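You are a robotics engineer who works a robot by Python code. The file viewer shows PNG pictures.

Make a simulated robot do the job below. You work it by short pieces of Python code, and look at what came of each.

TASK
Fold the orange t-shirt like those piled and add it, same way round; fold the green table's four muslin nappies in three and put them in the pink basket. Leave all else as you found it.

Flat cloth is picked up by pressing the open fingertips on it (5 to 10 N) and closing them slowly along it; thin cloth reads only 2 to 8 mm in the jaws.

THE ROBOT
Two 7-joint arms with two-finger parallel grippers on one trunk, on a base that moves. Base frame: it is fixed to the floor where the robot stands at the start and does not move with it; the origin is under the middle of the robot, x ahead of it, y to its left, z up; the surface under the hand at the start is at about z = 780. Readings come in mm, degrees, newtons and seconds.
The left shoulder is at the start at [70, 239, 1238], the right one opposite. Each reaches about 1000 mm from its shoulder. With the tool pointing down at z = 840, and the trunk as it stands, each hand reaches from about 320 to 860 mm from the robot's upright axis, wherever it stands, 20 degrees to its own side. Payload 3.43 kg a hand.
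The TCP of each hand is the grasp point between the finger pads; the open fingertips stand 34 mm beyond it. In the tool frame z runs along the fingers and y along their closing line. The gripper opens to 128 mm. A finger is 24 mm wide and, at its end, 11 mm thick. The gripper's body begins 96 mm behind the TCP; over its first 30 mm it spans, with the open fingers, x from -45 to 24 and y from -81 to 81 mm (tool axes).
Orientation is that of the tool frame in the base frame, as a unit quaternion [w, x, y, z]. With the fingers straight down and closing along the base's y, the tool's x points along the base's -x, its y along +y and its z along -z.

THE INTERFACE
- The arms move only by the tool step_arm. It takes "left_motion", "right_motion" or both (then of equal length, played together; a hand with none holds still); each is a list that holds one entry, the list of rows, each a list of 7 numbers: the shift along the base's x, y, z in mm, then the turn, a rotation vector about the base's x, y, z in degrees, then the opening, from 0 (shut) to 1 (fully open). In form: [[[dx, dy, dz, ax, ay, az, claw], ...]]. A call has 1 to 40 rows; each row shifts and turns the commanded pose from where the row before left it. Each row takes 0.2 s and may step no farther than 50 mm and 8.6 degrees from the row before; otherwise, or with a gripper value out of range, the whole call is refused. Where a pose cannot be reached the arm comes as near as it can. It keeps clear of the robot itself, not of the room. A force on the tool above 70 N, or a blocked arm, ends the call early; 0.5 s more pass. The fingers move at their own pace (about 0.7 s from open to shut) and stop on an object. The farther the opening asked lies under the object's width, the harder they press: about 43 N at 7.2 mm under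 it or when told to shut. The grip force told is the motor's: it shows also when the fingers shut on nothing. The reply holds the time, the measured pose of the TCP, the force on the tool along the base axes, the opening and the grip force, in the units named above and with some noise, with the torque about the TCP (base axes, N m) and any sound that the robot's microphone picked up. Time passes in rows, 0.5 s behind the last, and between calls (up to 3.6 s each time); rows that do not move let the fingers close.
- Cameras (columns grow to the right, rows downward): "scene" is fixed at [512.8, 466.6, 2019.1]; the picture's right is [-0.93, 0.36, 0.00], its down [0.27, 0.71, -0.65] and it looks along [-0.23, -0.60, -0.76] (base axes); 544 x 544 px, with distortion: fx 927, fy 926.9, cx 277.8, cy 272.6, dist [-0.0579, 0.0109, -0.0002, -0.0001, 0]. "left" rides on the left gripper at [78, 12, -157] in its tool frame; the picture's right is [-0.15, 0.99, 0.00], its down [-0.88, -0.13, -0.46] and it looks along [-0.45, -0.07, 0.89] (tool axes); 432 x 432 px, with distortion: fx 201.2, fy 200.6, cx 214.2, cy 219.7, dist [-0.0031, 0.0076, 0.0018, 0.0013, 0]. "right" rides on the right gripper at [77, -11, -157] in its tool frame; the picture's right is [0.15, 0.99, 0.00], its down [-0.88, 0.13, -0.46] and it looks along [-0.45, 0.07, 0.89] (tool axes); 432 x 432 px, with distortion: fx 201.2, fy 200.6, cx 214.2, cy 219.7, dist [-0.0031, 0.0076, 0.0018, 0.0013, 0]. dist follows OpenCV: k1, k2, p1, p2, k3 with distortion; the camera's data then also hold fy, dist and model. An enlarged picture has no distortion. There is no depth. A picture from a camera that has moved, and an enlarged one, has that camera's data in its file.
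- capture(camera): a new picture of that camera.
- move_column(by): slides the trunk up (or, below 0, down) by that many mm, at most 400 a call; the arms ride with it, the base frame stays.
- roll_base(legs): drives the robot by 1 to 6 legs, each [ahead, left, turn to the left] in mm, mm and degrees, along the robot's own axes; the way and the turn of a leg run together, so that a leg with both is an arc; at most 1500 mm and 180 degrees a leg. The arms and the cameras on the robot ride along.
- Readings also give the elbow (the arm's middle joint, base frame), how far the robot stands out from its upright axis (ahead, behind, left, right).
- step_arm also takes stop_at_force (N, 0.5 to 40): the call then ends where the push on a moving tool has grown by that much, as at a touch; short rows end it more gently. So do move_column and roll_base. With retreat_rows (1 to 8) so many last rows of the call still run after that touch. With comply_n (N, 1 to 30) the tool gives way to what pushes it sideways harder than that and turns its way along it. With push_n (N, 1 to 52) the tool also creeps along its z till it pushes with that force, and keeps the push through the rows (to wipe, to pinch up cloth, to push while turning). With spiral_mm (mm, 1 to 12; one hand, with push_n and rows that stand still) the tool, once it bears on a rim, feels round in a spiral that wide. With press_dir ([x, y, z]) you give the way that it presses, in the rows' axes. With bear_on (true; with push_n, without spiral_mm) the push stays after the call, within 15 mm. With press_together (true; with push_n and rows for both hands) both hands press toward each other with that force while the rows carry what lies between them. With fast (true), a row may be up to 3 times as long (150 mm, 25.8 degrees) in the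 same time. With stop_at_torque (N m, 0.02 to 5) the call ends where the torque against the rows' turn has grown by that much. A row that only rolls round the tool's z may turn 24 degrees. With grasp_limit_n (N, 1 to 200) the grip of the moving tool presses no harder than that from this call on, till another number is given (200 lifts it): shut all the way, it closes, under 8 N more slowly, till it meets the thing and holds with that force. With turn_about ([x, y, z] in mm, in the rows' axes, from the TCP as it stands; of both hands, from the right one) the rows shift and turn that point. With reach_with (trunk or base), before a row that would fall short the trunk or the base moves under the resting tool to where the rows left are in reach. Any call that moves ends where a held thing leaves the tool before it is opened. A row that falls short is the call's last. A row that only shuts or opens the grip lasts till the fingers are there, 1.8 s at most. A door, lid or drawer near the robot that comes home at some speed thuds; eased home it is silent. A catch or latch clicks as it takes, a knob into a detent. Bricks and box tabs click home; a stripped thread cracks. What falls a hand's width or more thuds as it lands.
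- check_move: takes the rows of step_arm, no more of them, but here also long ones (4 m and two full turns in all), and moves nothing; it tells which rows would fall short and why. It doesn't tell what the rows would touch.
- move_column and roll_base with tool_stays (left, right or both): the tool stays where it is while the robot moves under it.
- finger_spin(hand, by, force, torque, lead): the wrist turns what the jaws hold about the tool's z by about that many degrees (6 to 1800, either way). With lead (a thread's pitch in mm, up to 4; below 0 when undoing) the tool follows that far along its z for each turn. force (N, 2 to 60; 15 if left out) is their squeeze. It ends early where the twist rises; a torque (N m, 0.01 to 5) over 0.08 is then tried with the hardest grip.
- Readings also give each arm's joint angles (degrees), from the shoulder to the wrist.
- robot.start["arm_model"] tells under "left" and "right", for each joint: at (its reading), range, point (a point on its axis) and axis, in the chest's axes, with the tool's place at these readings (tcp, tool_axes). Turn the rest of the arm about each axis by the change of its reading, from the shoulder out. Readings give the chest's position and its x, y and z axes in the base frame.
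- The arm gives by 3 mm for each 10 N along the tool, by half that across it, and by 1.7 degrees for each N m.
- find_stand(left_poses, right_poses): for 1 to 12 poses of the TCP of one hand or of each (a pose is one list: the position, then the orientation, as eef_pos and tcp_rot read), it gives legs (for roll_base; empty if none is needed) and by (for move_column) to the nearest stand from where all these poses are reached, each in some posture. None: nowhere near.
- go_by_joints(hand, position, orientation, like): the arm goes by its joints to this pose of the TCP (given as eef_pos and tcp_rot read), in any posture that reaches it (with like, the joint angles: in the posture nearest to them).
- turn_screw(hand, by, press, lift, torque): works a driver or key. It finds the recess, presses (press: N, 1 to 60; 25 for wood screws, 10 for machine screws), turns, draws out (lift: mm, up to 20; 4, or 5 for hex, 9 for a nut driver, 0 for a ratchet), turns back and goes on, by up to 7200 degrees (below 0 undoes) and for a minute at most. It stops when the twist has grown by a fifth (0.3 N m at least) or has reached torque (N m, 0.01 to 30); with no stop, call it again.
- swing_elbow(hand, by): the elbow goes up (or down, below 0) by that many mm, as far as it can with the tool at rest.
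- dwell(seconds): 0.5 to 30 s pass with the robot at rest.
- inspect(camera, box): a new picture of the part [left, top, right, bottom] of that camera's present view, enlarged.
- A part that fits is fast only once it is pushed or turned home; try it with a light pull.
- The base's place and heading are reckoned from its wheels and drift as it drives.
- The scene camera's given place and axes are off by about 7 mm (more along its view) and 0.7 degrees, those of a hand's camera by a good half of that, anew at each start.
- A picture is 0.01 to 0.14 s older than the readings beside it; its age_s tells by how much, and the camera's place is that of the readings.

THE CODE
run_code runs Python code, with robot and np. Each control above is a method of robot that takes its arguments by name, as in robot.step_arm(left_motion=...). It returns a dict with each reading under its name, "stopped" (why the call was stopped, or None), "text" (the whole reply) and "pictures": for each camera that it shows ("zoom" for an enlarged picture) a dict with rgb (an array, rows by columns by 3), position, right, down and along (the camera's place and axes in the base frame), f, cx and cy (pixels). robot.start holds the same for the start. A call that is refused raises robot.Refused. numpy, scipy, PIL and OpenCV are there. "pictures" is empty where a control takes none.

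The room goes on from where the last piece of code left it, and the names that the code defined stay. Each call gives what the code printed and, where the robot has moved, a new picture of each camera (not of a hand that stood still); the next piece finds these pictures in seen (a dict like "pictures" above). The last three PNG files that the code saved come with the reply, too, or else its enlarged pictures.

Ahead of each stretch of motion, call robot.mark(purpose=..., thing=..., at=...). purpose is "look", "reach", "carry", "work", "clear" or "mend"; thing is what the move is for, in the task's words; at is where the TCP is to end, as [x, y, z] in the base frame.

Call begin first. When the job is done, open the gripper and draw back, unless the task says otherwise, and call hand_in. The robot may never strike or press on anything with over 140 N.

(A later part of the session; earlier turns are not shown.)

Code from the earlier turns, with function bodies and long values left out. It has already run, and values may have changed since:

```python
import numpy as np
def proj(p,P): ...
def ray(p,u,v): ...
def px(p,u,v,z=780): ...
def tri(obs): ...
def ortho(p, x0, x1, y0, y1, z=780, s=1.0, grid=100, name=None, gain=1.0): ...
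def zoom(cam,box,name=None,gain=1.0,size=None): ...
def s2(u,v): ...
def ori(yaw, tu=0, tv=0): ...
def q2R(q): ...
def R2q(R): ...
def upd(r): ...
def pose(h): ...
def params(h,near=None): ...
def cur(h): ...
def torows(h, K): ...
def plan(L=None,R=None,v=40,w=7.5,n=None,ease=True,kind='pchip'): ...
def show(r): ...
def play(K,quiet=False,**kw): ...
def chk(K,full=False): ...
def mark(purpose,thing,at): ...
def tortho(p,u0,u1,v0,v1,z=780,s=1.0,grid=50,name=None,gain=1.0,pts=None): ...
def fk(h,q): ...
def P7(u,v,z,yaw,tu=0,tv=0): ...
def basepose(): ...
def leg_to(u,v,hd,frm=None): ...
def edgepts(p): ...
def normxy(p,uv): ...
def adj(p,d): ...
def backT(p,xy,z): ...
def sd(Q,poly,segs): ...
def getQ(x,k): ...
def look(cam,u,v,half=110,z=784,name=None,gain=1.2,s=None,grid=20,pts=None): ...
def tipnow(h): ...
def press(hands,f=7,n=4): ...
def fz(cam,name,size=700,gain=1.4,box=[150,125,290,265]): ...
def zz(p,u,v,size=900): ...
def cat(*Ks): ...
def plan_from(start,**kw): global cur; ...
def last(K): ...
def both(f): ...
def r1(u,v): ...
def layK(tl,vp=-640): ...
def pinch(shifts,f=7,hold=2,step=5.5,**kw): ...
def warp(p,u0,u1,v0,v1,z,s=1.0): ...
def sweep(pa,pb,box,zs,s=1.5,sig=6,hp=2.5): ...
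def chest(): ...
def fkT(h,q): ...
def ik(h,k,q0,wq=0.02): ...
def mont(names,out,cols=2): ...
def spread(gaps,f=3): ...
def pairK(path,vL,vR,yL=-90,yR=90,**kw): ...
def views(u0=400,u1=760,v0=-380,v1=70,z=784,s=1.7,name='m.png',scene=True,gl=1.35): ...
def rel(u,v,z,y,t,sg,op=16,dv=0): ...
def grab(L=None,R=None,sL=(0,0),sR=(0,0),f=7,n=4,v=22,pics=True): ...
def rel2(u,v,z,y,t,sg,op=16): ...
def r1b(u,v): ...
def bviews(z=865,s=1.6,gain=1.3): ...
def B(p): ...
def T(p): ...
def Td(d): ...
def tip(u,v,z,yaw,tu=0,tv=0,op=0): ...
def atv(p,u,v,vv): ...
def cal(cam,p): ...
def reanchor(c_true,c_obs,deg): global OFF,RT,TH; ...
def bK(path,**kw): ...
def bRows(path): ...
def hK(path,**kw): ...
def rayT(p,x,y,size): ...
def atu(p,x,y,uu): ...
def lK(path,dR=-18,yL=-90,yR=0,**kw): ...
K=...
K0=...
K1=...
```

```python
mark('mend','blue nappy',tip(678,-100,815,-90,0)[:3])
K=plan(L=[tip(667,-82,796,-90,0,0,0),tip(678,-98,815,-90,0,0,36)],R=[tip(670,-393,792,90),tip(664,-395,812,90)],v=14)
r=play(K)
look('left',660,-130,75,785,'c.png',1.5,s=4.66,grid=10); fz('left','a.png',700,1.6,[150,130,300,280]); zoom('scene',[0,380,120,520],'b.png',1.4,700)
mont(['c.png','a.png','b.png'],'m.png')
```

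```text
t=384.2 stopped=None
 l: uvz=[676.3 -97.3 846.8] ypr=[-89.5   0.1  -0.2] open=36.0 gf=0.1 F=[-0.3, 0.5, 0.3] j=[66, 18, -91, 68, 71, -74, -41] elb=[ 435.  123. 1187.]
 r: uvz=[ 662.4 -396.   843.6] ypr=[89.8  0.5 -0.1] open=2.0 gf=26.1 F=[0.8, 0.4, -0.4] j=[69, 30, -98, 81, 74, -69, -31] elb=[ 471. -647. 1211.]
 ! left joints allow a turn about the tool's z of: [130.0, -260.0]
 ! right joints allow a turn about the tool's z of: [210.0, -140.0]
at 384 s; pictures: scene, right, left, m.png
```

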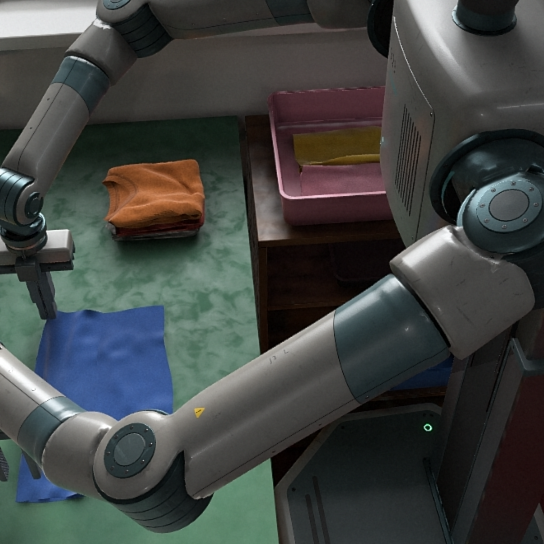

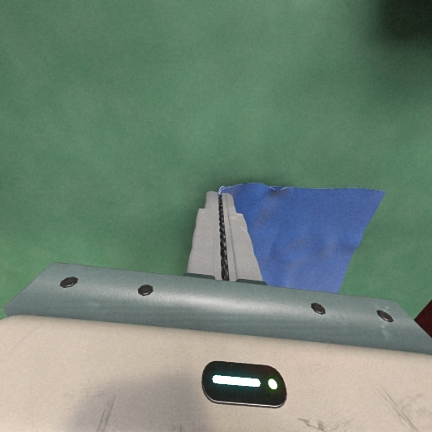

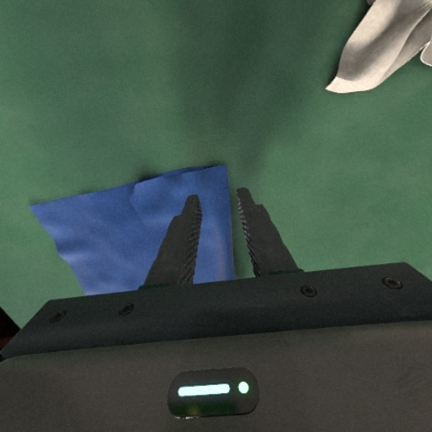

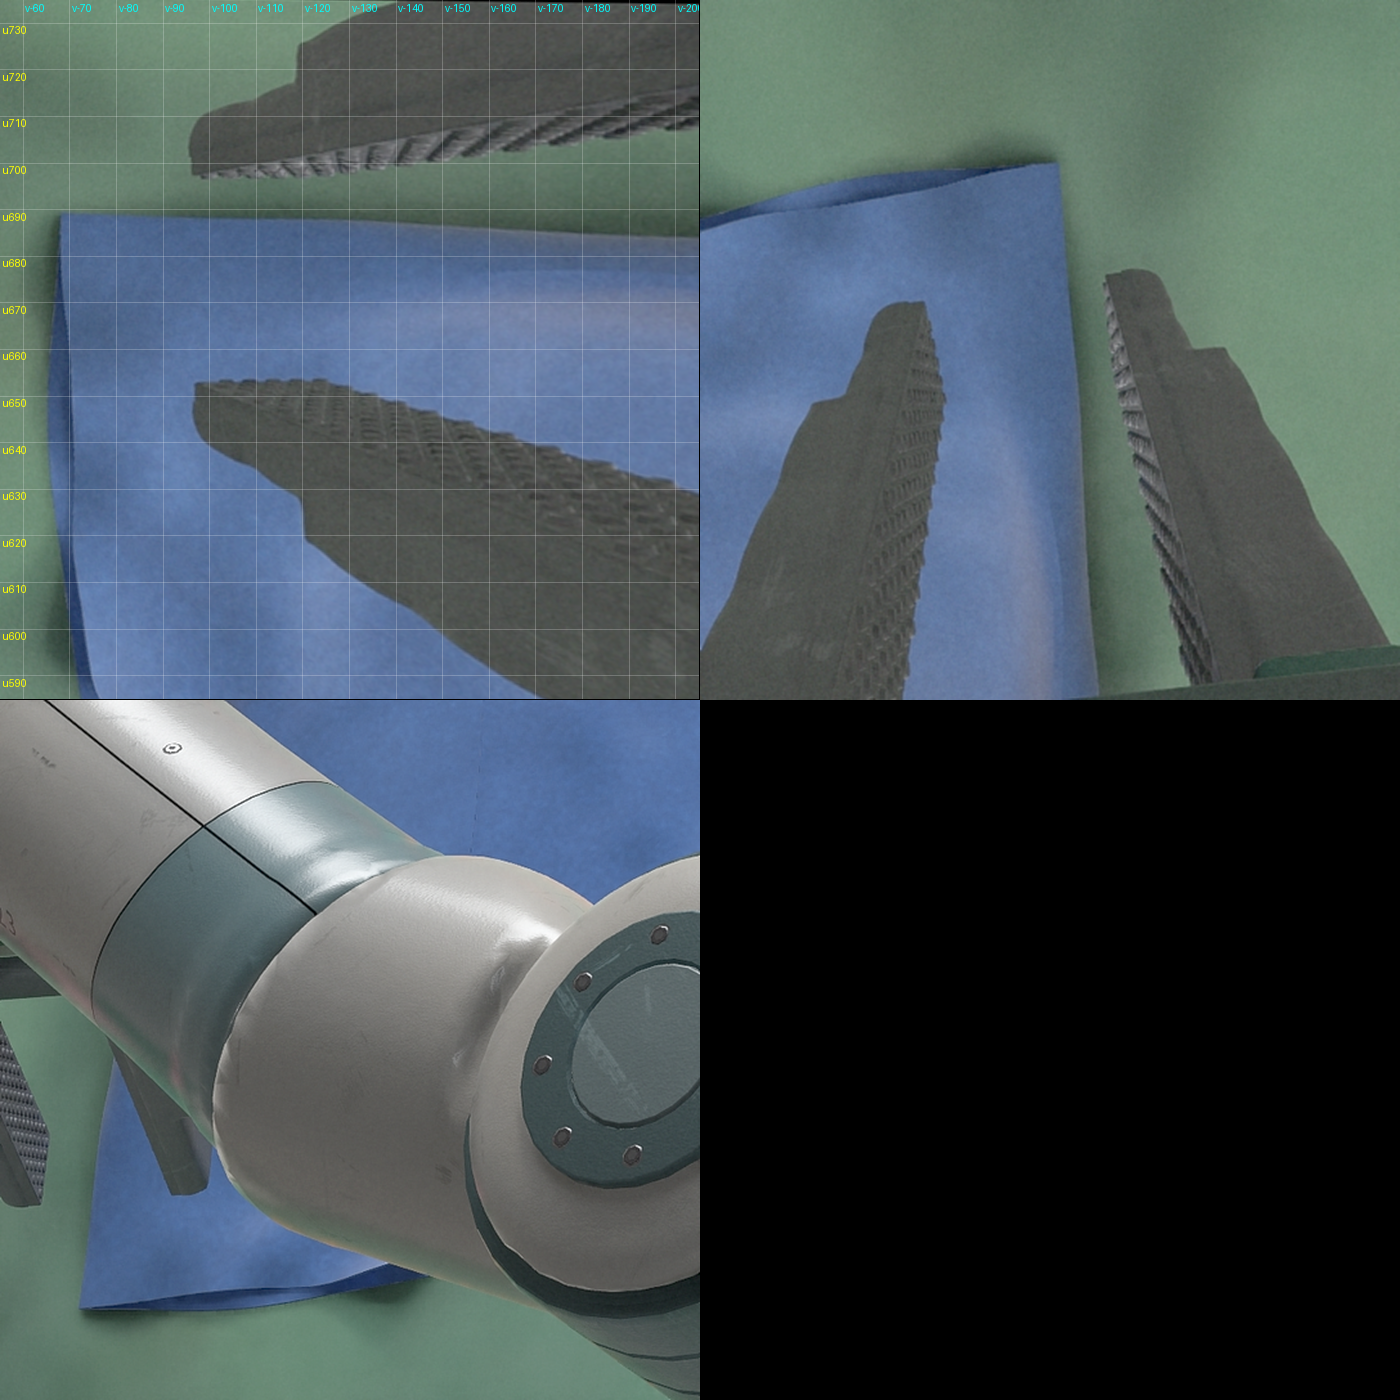

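```python
r=play(plan(L=[tip(676,-145,808,-90,0,0,35),tip(676,-158,797,-90,0,0,35),tip(676,-158,786,-90,0,0,35)],v=20),quiet=True)
r=play({'left':np.array([cur('left')]*4)},quiet=True,push_n=3.5); print(tipnow('left').round(1),r['left_force']); fz('left','a.png',600,1.6)
c=cur('left'); rows=[]
for op in list(np.linspace(c[6],6,7)[1:])+[6]:
    k=c.copy(); k[0]+=-12*(c[6]-op)/(c[6]-6); k[6]=op; rows.append(k)
r=play({'left':np.array(rows)},push_n=3.5); print(tipnow('left').round(1)); fz('left','b.png',600,1.6); mont(['a.png','b.png'],'m.png')
```

```text
[ 675.9 -158.9  781.7] [-0.6, -0.2, 1.6]
t=388.4 stopped=None
 l: uvz=[ 665.8 -158.5  816.6] ypr=[-90.2  -0.2   0.3] open=9.9 gf=24.1 F=[2.6, -1.0, 4.7] j=[63, 11, -91, 64, 68, -73, -38] elb=[ 438.   74. 1164.]
 r: uvz=[ 662.4 -396.   843.2] ypr=[89.8  0.5 -0.3] open=2.0 gf=25.8 F=[1.1, 0.8, -0.3] j=[69, 30, -98, 81, 74, -69, -31] elb=[ 472. -646. 1211.]
 ! left joints allow a turn about the tool's z of: [130.0, -250.0]
[ 666.  -158.6  782.6]
at 388 s; pictures: scene, left, m.png
```

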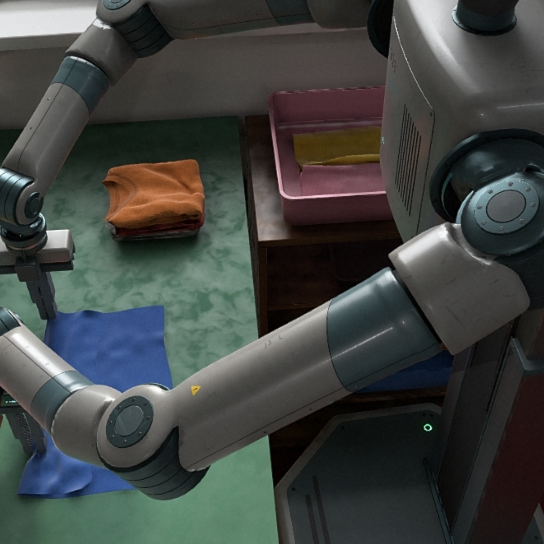

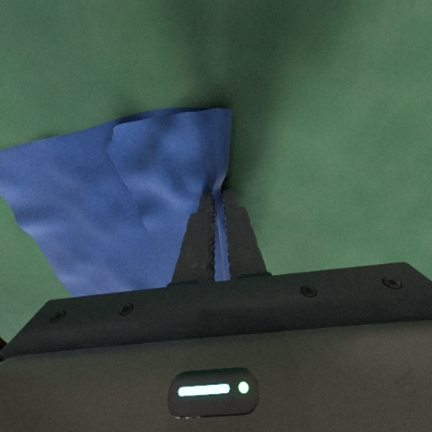

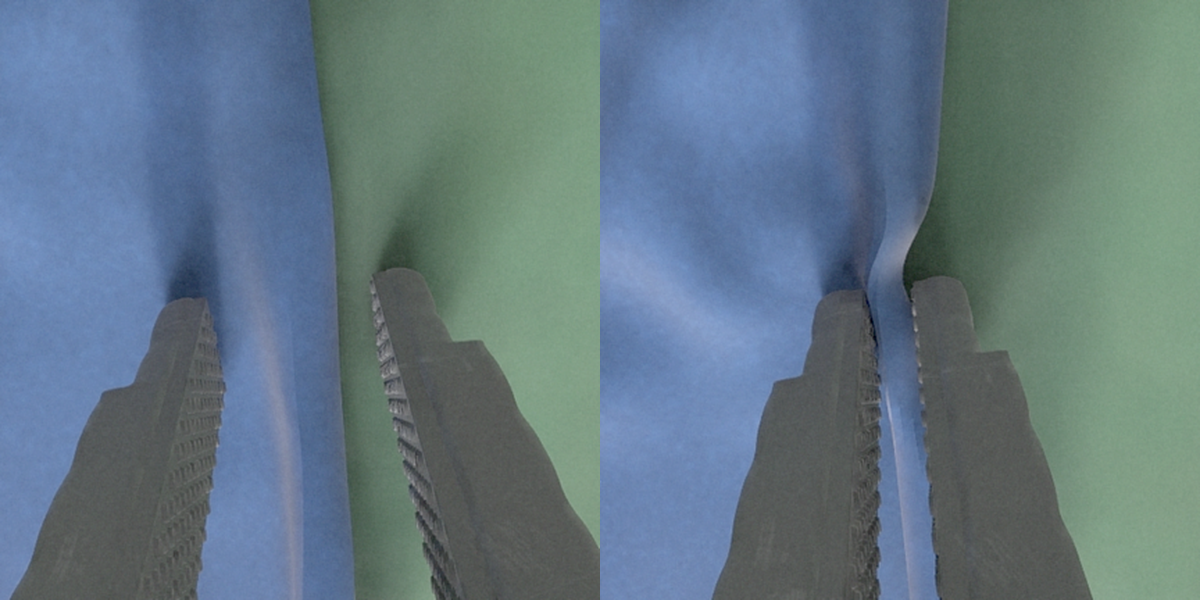

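```python
zoom('left',[140,85,260,205],'a.png',1.6,700); zoom('scene',[5,430,95,520],'b.png',1.4,700); zoom('right',[190,160,290,260],'c.png',1.3,700); look('left',640,-120,70,785,'d.png',1.5,s=5,grid=10)
mont(['a.png','b.png','c.png','d.png'],'m.png')
```

```text
at 388 s; pictures: m.png
```

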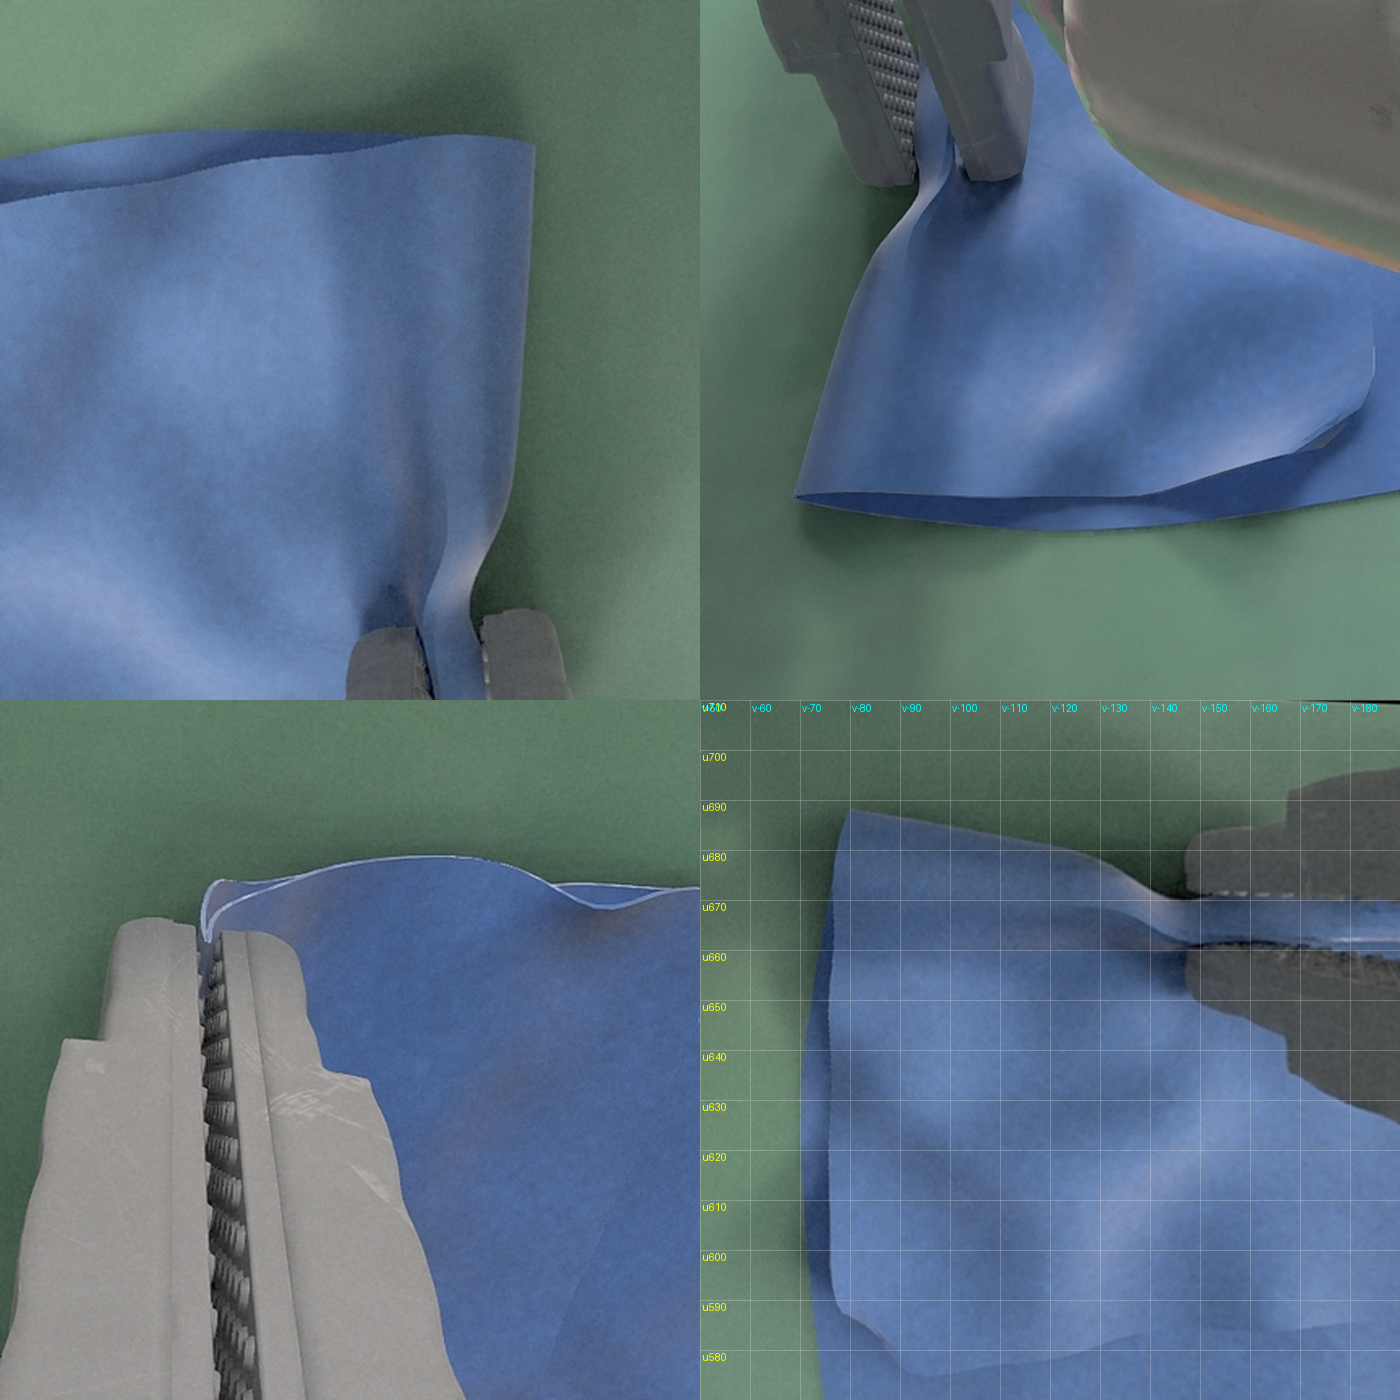

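```python
K={'left':np.array([tip(667,-158.5,783,-90,0,0,15),tip(667,-154,783,-90,0,0,15)]+[tip(667+4*s,-154+62*s,783,-90,0,0,15) for s in (0.15,0.35,0.55,0.75,0.92,1.0)])}
r=play(K); fz('left','a.png',700,1.6); zoom('scene',[5,430,95,520],'b.png',1.4,700); mont(['a.png','b.png'],'m.png')
```

```text
t=390.3 stopped=None
 l: uvz=[669.4 -91.5 815.9] ypr=[-90.2   0.4   0.3] open=14.6 gf=0.0 F=[-0.6, -0.5, 0.6] j=[63, 18, -90, 66, 70, -73, -44] elb=[ 426.  120. 1166.]
 r: uvz=[ 662.2 -395.9  843.5] ypr=[89.8  0.5 -0.1] open=2.0 gf=26.0 F=[1.2, 1.0, -0.2] j=[69, 30, -98, 81, 74, -69, -31] elb=[ 471. -647. 1211.]
 ! left joints allow a turn about the tool's z of: [130.0, -260.0]
at 390 s; pictures: scene, left, m.png
```

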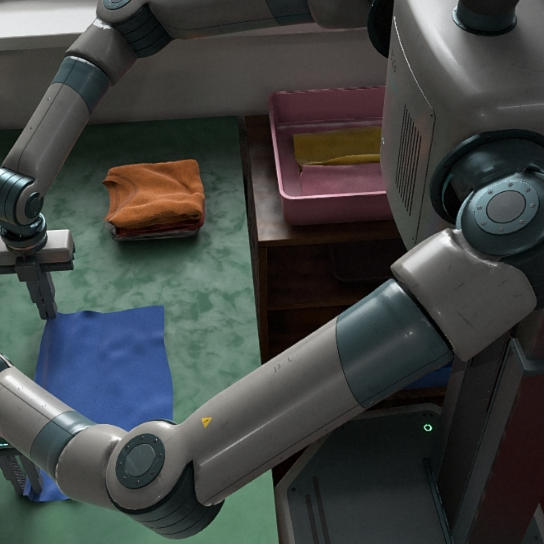

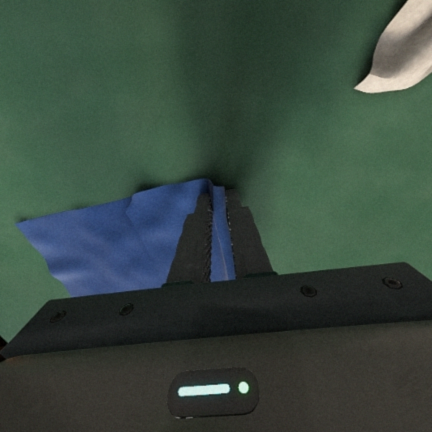

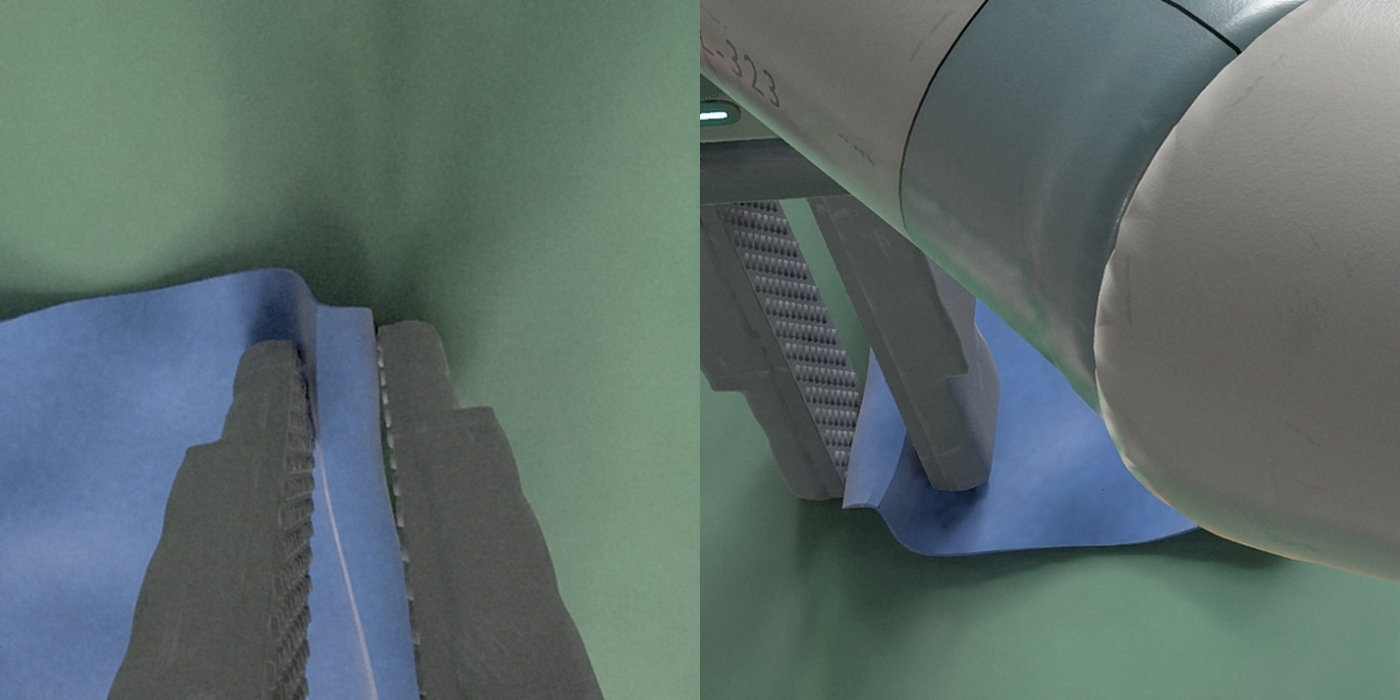

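```python
K={'left':np.array([tip(668,-91,783,-90,0,0,9),tip(666,-91,783,-90,0,0,0),tip(666,-91,783,-90,0,0,0),tip(666,-91,783,-90,0,0,0)])}
r=play(K); fz('left','a.png',700,1.6); zoom('scene',[5,430,95,520],'b.png',1.4,700); mont(['a.png','b.png'],'m.png')
```

```text
t=391.2 stopped=None
 l: uvz=[666.3 -90.8 816.3] ypr=[-90.   -0.1  -0.2] open=2.0 gf=42.9 F=[0.4, 0.0, 1.0] j=[63, 18, -90, 68, 68, -73, -42] elb=[ 425.  124. 1166.]
 r: uvz=[ 662.2 -395.8  843.5] ypr=[89.8  0.5 -0.3] open=2.0 gf=26.3 F=[1.1, 0.9, -0.2] j=[69, 30, -98, 81, 74, -69, -31] elb=[ 471. -647. 1211.]
 ! left joints allow a turn about the tool's z of: [130.0, -260.0]
at 391 s; pictures: scene, left, m.png
```

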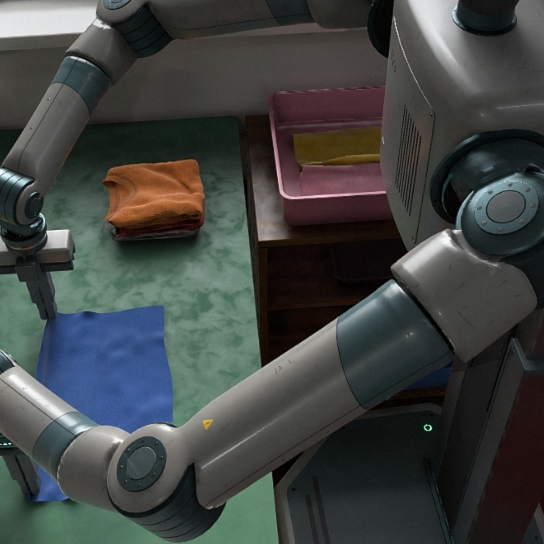

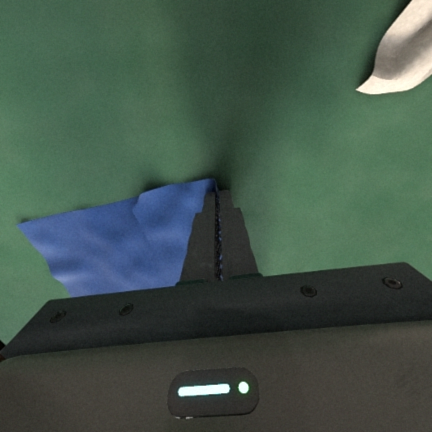

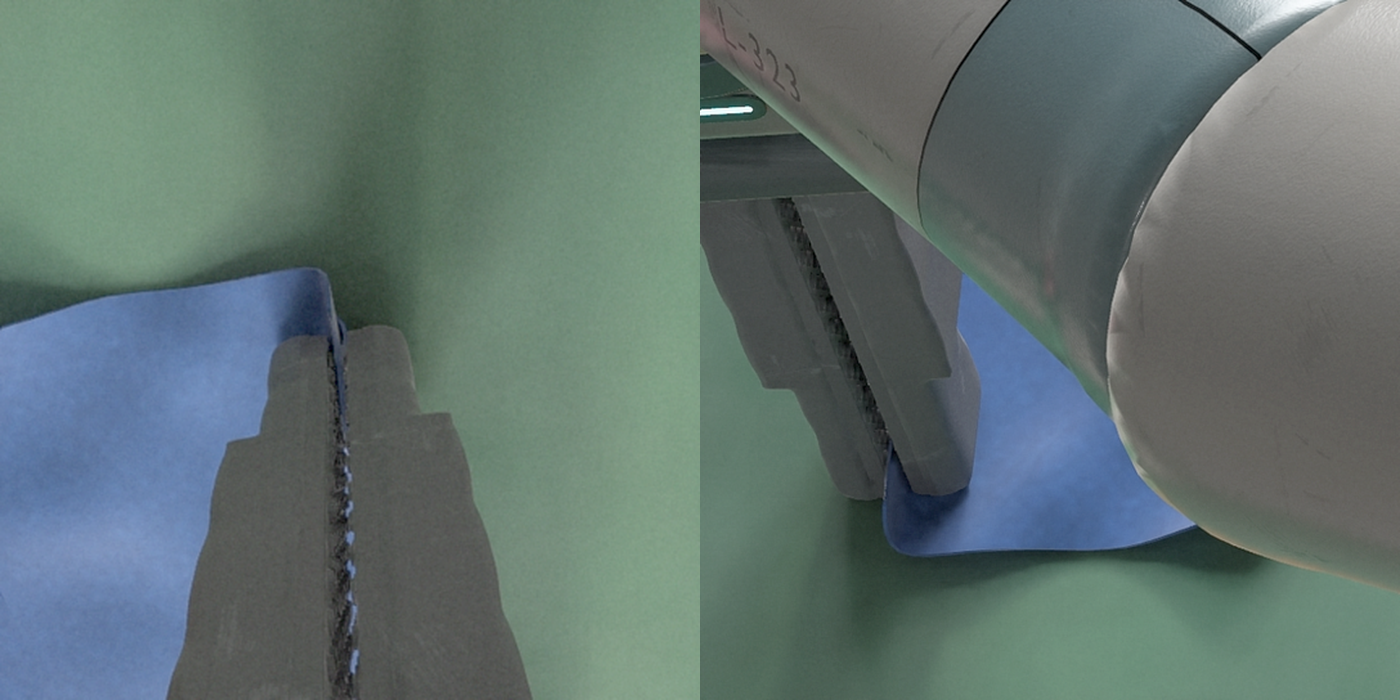

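```python
HL,HR=570,583; vL,vR=-91,-396
mark('work','blue nappy',tip(485,-255,792,0,-25)[:3])
K=plan(L=[tip(HL+d,vL+dv,z,-90,t) for d,z,t,dv in ((90,802,0,0),(75,824,0,-1),(51,848,0,-2),(25,868,-2,-3),(0,883,-5,-5))],
       R=[tip(HR+d,vR+dv,z,90,t) for d,z,t,dv in ((77,815,0,0),(68,828,0,-1),(47,847,0,-3),(23,866,-2,-4),(0,881,-5,-6))],v=20)
r=play(K)
look('left',520,-135,100,782,'c.png',1.5,s=3.5,grid=10); look('right',535,-365,100,782,'d.png',1.2,s=3.5,grid=10)
look('scene',520,-250,200,782,'e.png',1.2,s=1.75,grid=50)
mont(['c.png','d.png','e.png'],'m.png')
```

```text
t=393.5 stopped=None
 l: uvz=[566.6 -96.7 916.8] ypr=[-89.9  -5.   -0.3] open=2.0 gf=42.8 F=[-0.2, -0.3, 0.8] j=[67, 30, -90, 104, 63, -82, -18] elb=[ 403.  207. 1205.]
 r: uvz=[ 580.6 -402.1  915.1] ypr=[90.1 -5.2  0.3] open=2.0 gf=26.0 F=[1.7, 0.9, 0.5] j=[73, 40, -99, 109, 65, -75, -12] elb=[ 452. -709. 1247.]
 ! left joints allow a turn about the tool's z of: [160.0, -220.0]
 ! right joints allow a turn about the tool's z of: [210.0, -170.0]
at 394 s; pictures: scene, right, left, m.png
```

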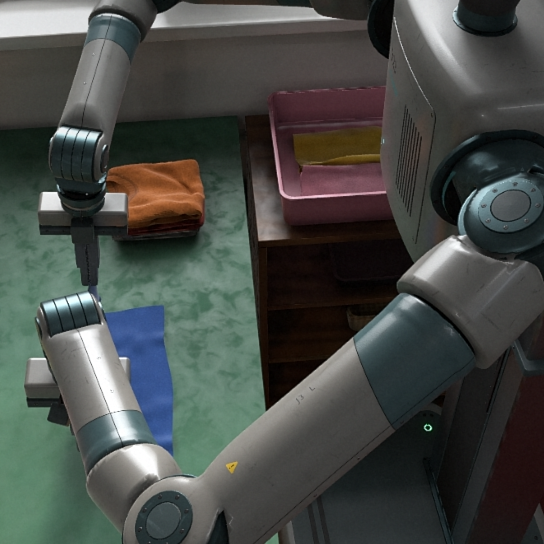

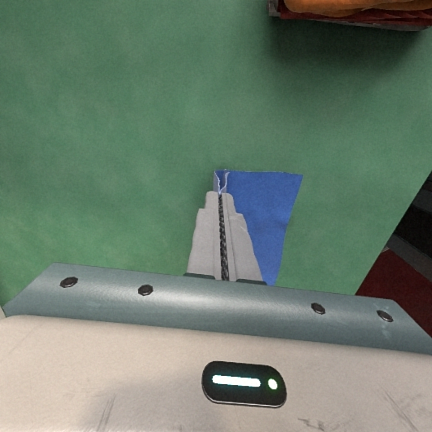

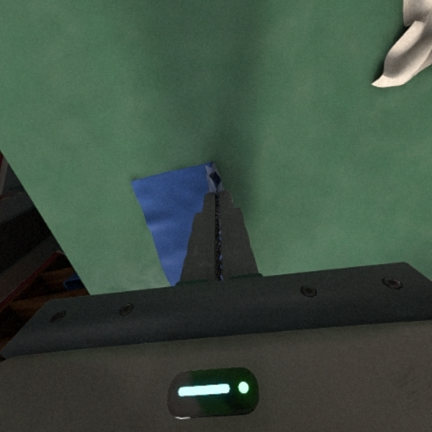

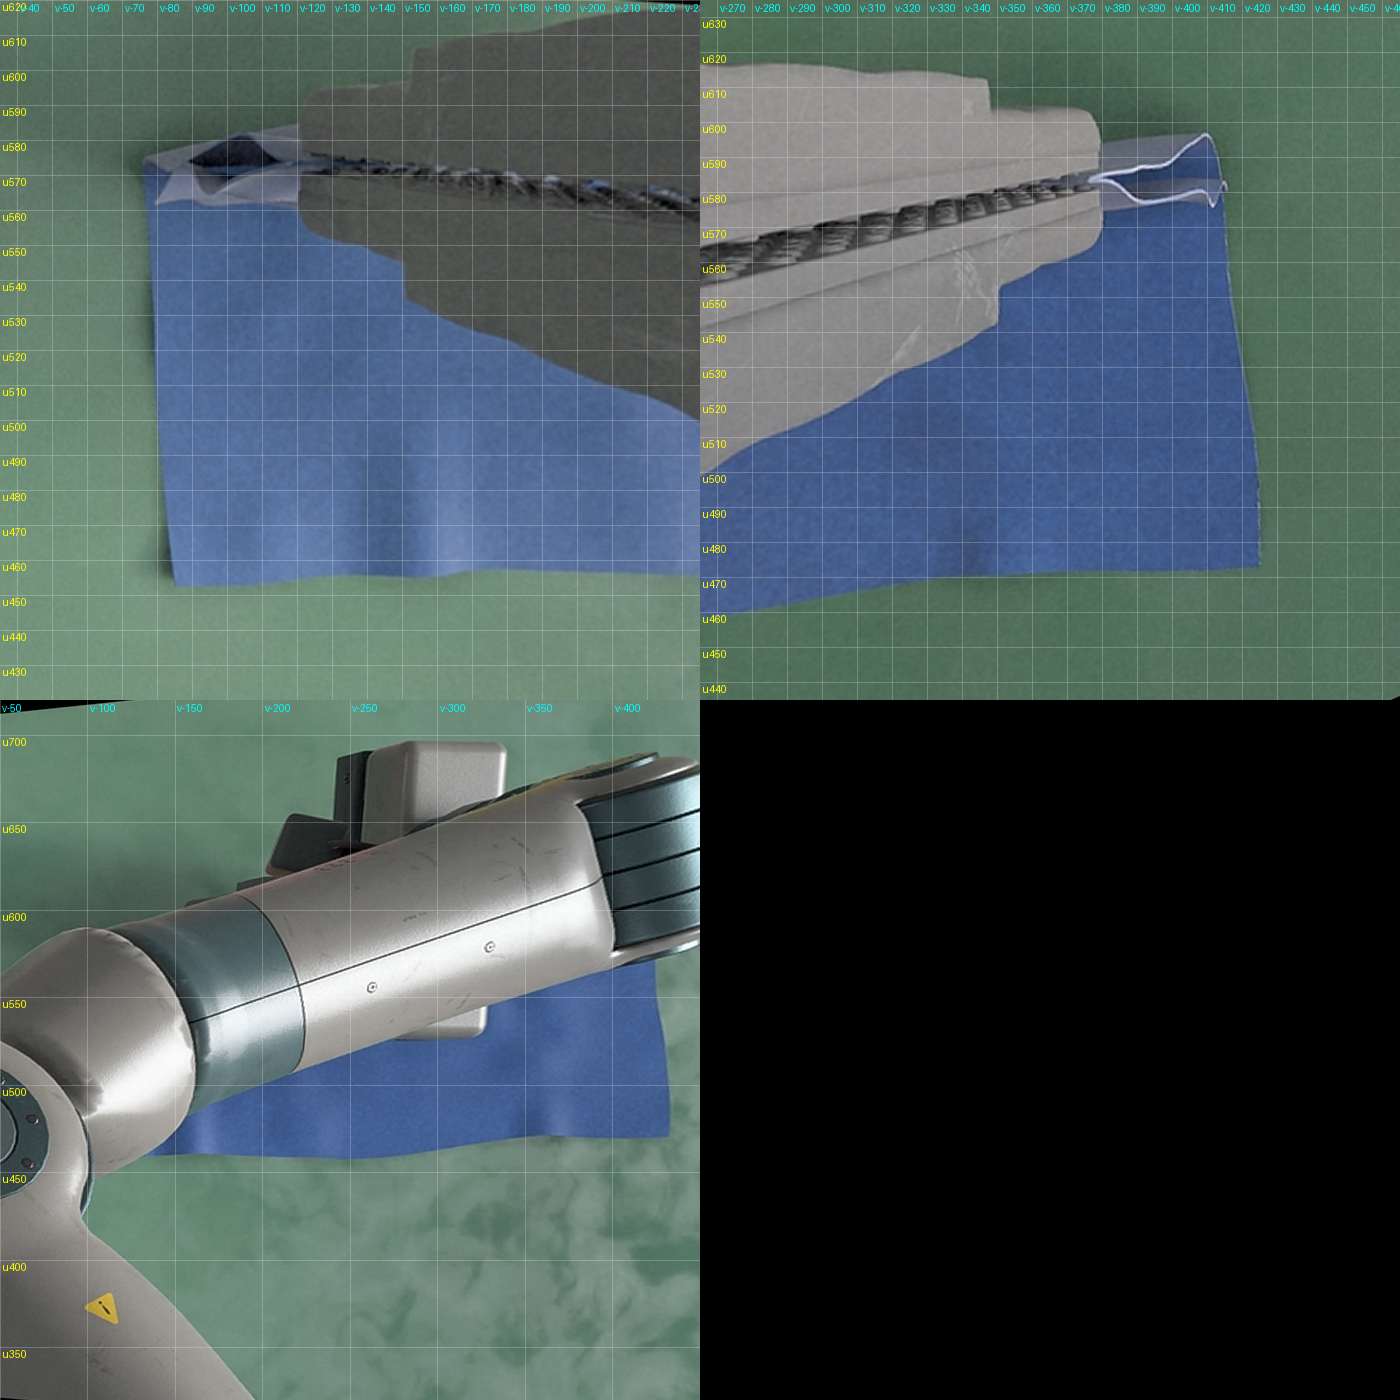

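```python
HL,HR=572,589
K=plan(L=[tip(HL+d,vL+dv,z,-90,t) for d,z,t,dv in ((-15,881,-7,-6),(-34,867,-11,-7),(-57,844,-16,-8),(-80,817,-21,-10),(-96,794,-25,-11))],
       R=[tip(HR+d,vR+dv,z,90,t) for d,z,t,dv in ((-18,879,-7,-7),(-35,865,-11,-9),(-56,843,-16,-10),(-77,817,-21,-12),(-92,794,-25,-13))],v=18)
chk(K); r=play(K)
look('left',520,-135,100,785,'c.png',1.5,s=3.5,grid=10); look('right',535,-365,100,785,'d.png',1.2,s=3.5,grid=10)
look('scene',520,-250,200,785,'e.png',1.2,s=1.75,grid=50)
mont(['c.png','d.png','e.png'],'m.png'); print(tipnow('left'),tipnow('right'))
```

```text
check 10 rows: every row is in reach
t=396.8 stopped=None
 l: uvz=[ 462.  -101.6  825.2] ypr=[-89.8 -25.    0.4] open=2.0 gf=42.9 F=[0.9, -2.9, 1.8] j=[51, 34, -101, 121, 20, -81, 3] elb=[ 330.  229. 1117.]
 r: uvz=[ 482.  -408.8  825.3] ypr=[ 90.1 -24.8  -0.2] open=2.0 gf=26.0 F=[1.8, -0.1, 1.5] j=[56, 42, -108, 124, 19, -78, 13] elb=[ 396. -726. 1157.]
 ! left joints allow a turn about the tool's z of: [220.0, -260.0]
 ! right joints allow a turn about the tool's z of: [260.0, -220.0]
[ 476.33140198 -101.79942794  794.38137489] [ 496.30972978 -408.67081213  794.43669404]
at 397 s; pictures: scene, right, left, m.png
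```

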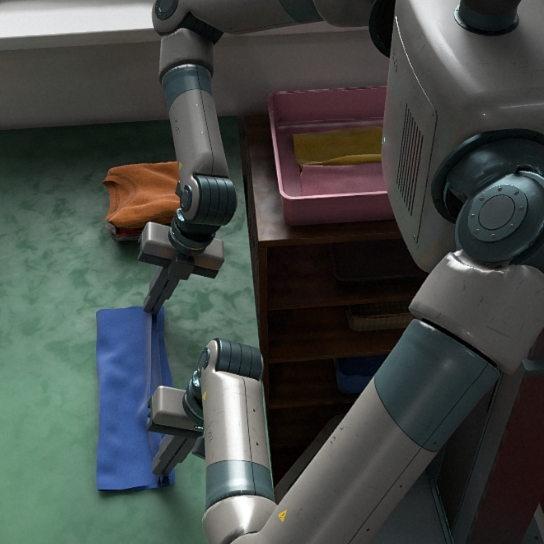

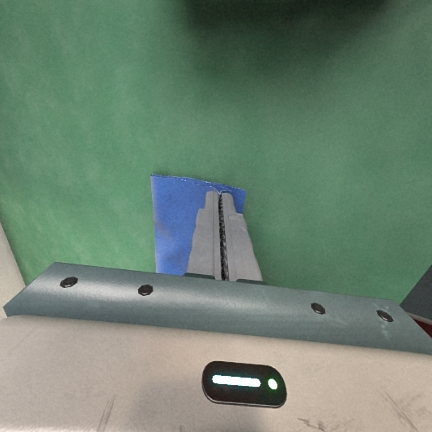

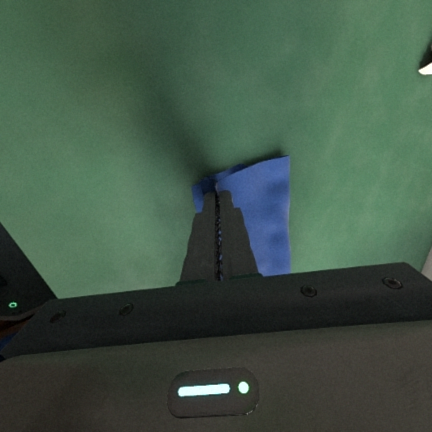

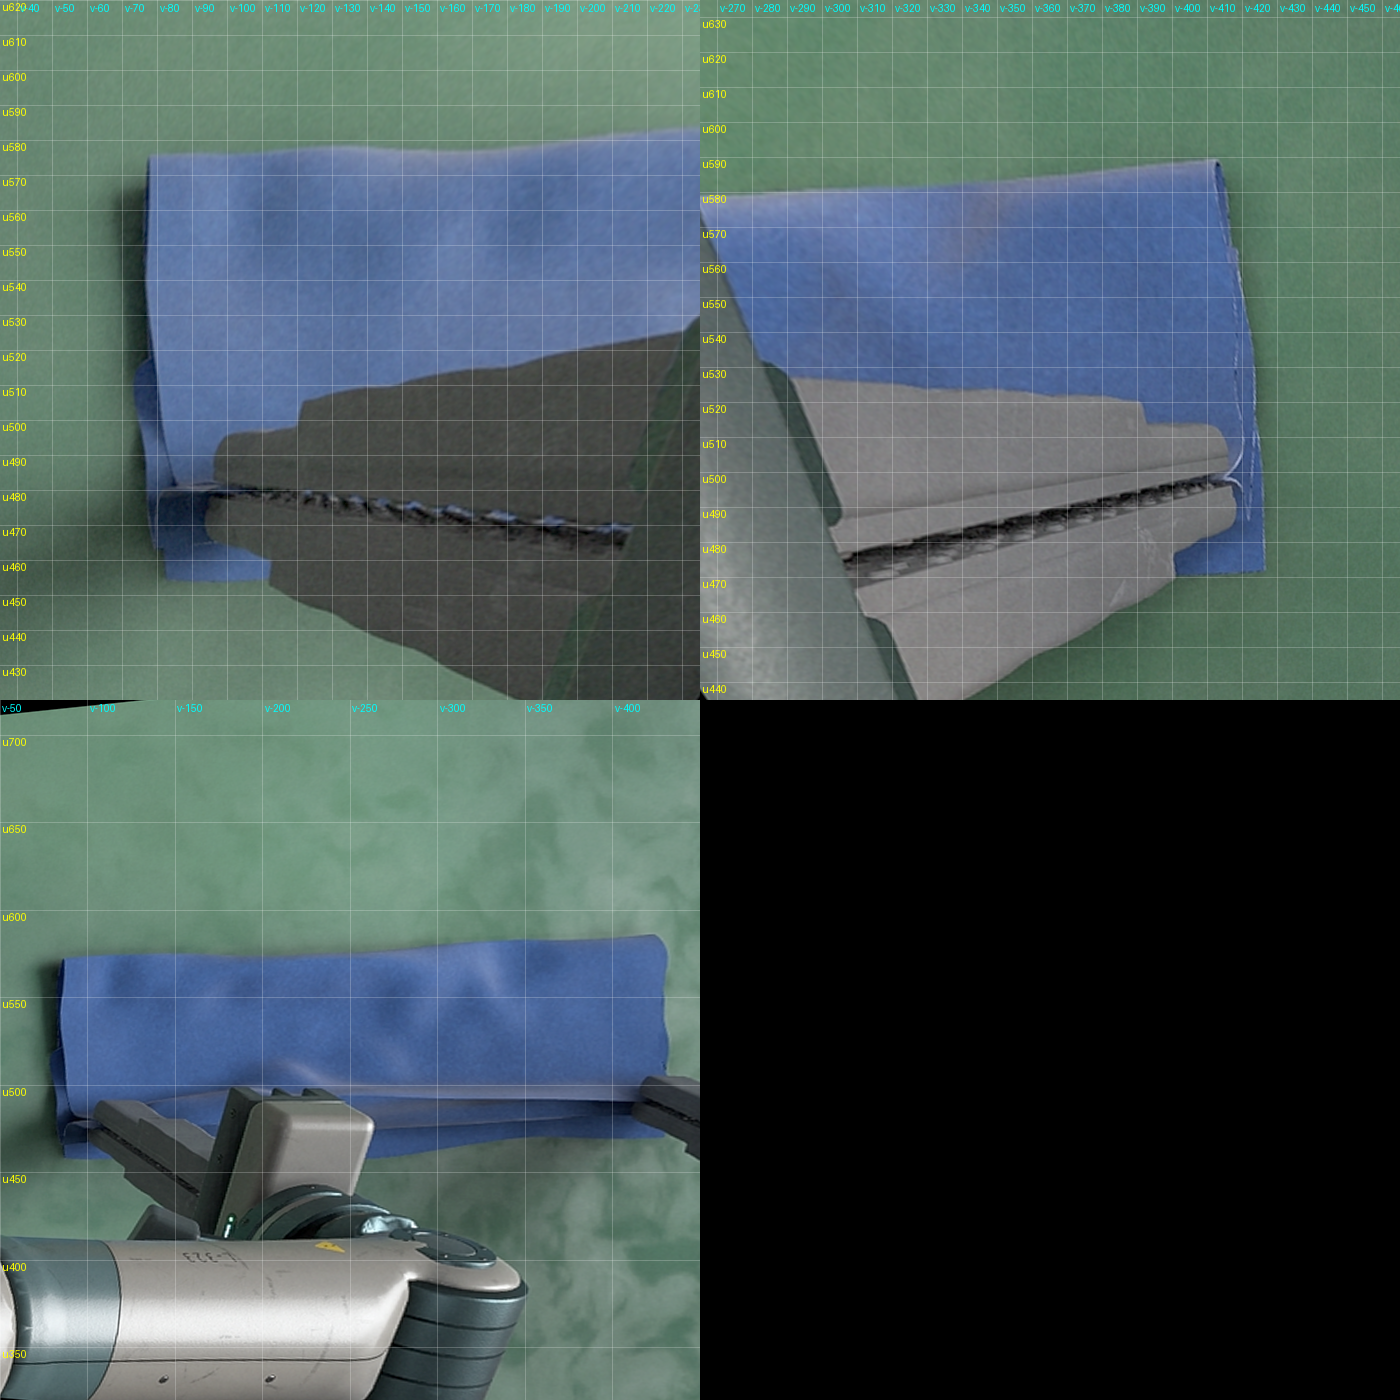

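```python
zoom('left',[185,135,295,215],'a.png',1.7,700); zoom('scene',[90,440,185,510],'b.png',1.5,700); zoom('right',[145,150,250,220],'c.png',1.3,700); zoom('scene',[90,290,185,400],'d.png',1.4,700)
mont(['a.png','b.png','c.png','d.png'],'m.png')
```

```text
at 397 s; pictures: m.png
```

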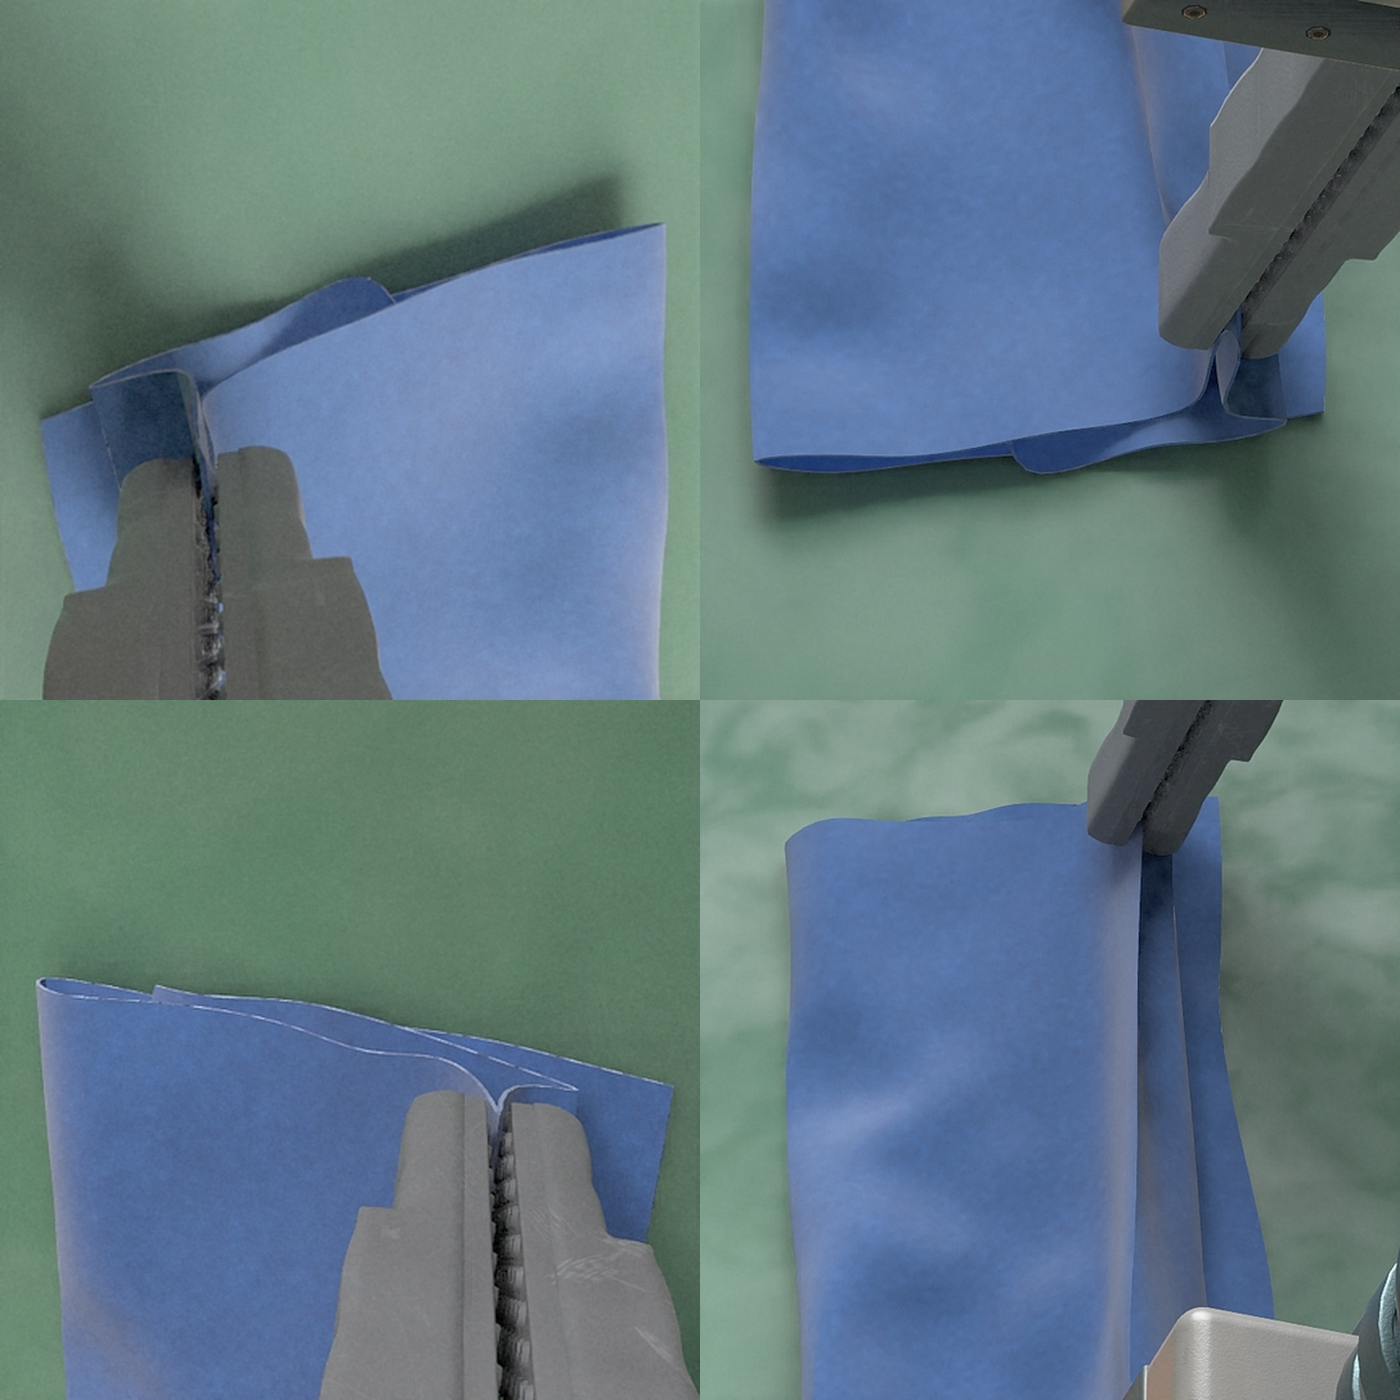

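```python
mark('mend','blue nappy',tip(590,-250,878,0,0)[:3])
K=plan(L=[tip(HL+d,vL+dv,z,-90,t) for d,z,t,dv in ((-76,826,-19,-9),(-40,866,-10,-7),(-2,883,-3,-5),(18,878,2,-4))],
       R=[tip(HR+d,vR+dv,z,90,t) for d,z,t,dv in ((-73,826,-19,-11),(-40,865,-10,-9),(-2,881,-3,-6),(18,876,2,-5))],v=24)
r=play(K)
zoom('left',[170,140,260,215],'a.png',1.8,700); zoom('right',[175,145,265,215],'c.png',1.4,700); zoom('scene',[50,400,185,510],'b.png',1.5,700)
mont(['a.png','c.png','b.png'],'m.png')
```

```text
t=399.8 stopped=None
 l: uvz=[591.4 -94.8 912.1] ypr=[-90.2   1.9  -0.3] open=2.0 gf=43.1 F=[-1.3, -1.0, 0.5] j=[69, 27, -90, 93, 72, -83, -27] elb=[ 417.  186. 1211.]
 r: uvz=[ 609.1 -401.5  908.8] ypr=[90.  2. -0.] open=2.0 gf=25.4 F=[0.6, 2.2, 0.6] j=[74, 37, -99, 97, 76, -74, -22] elb=[ 464. -688. 1250.]
 ! left joints allow a turn about the tool's z of: [140.0, -220.0]
 ! right joints allow a turn about the tool's z of: [200.0, -150.0]
at 400 s; pictures: scene, right, left, m.png
```

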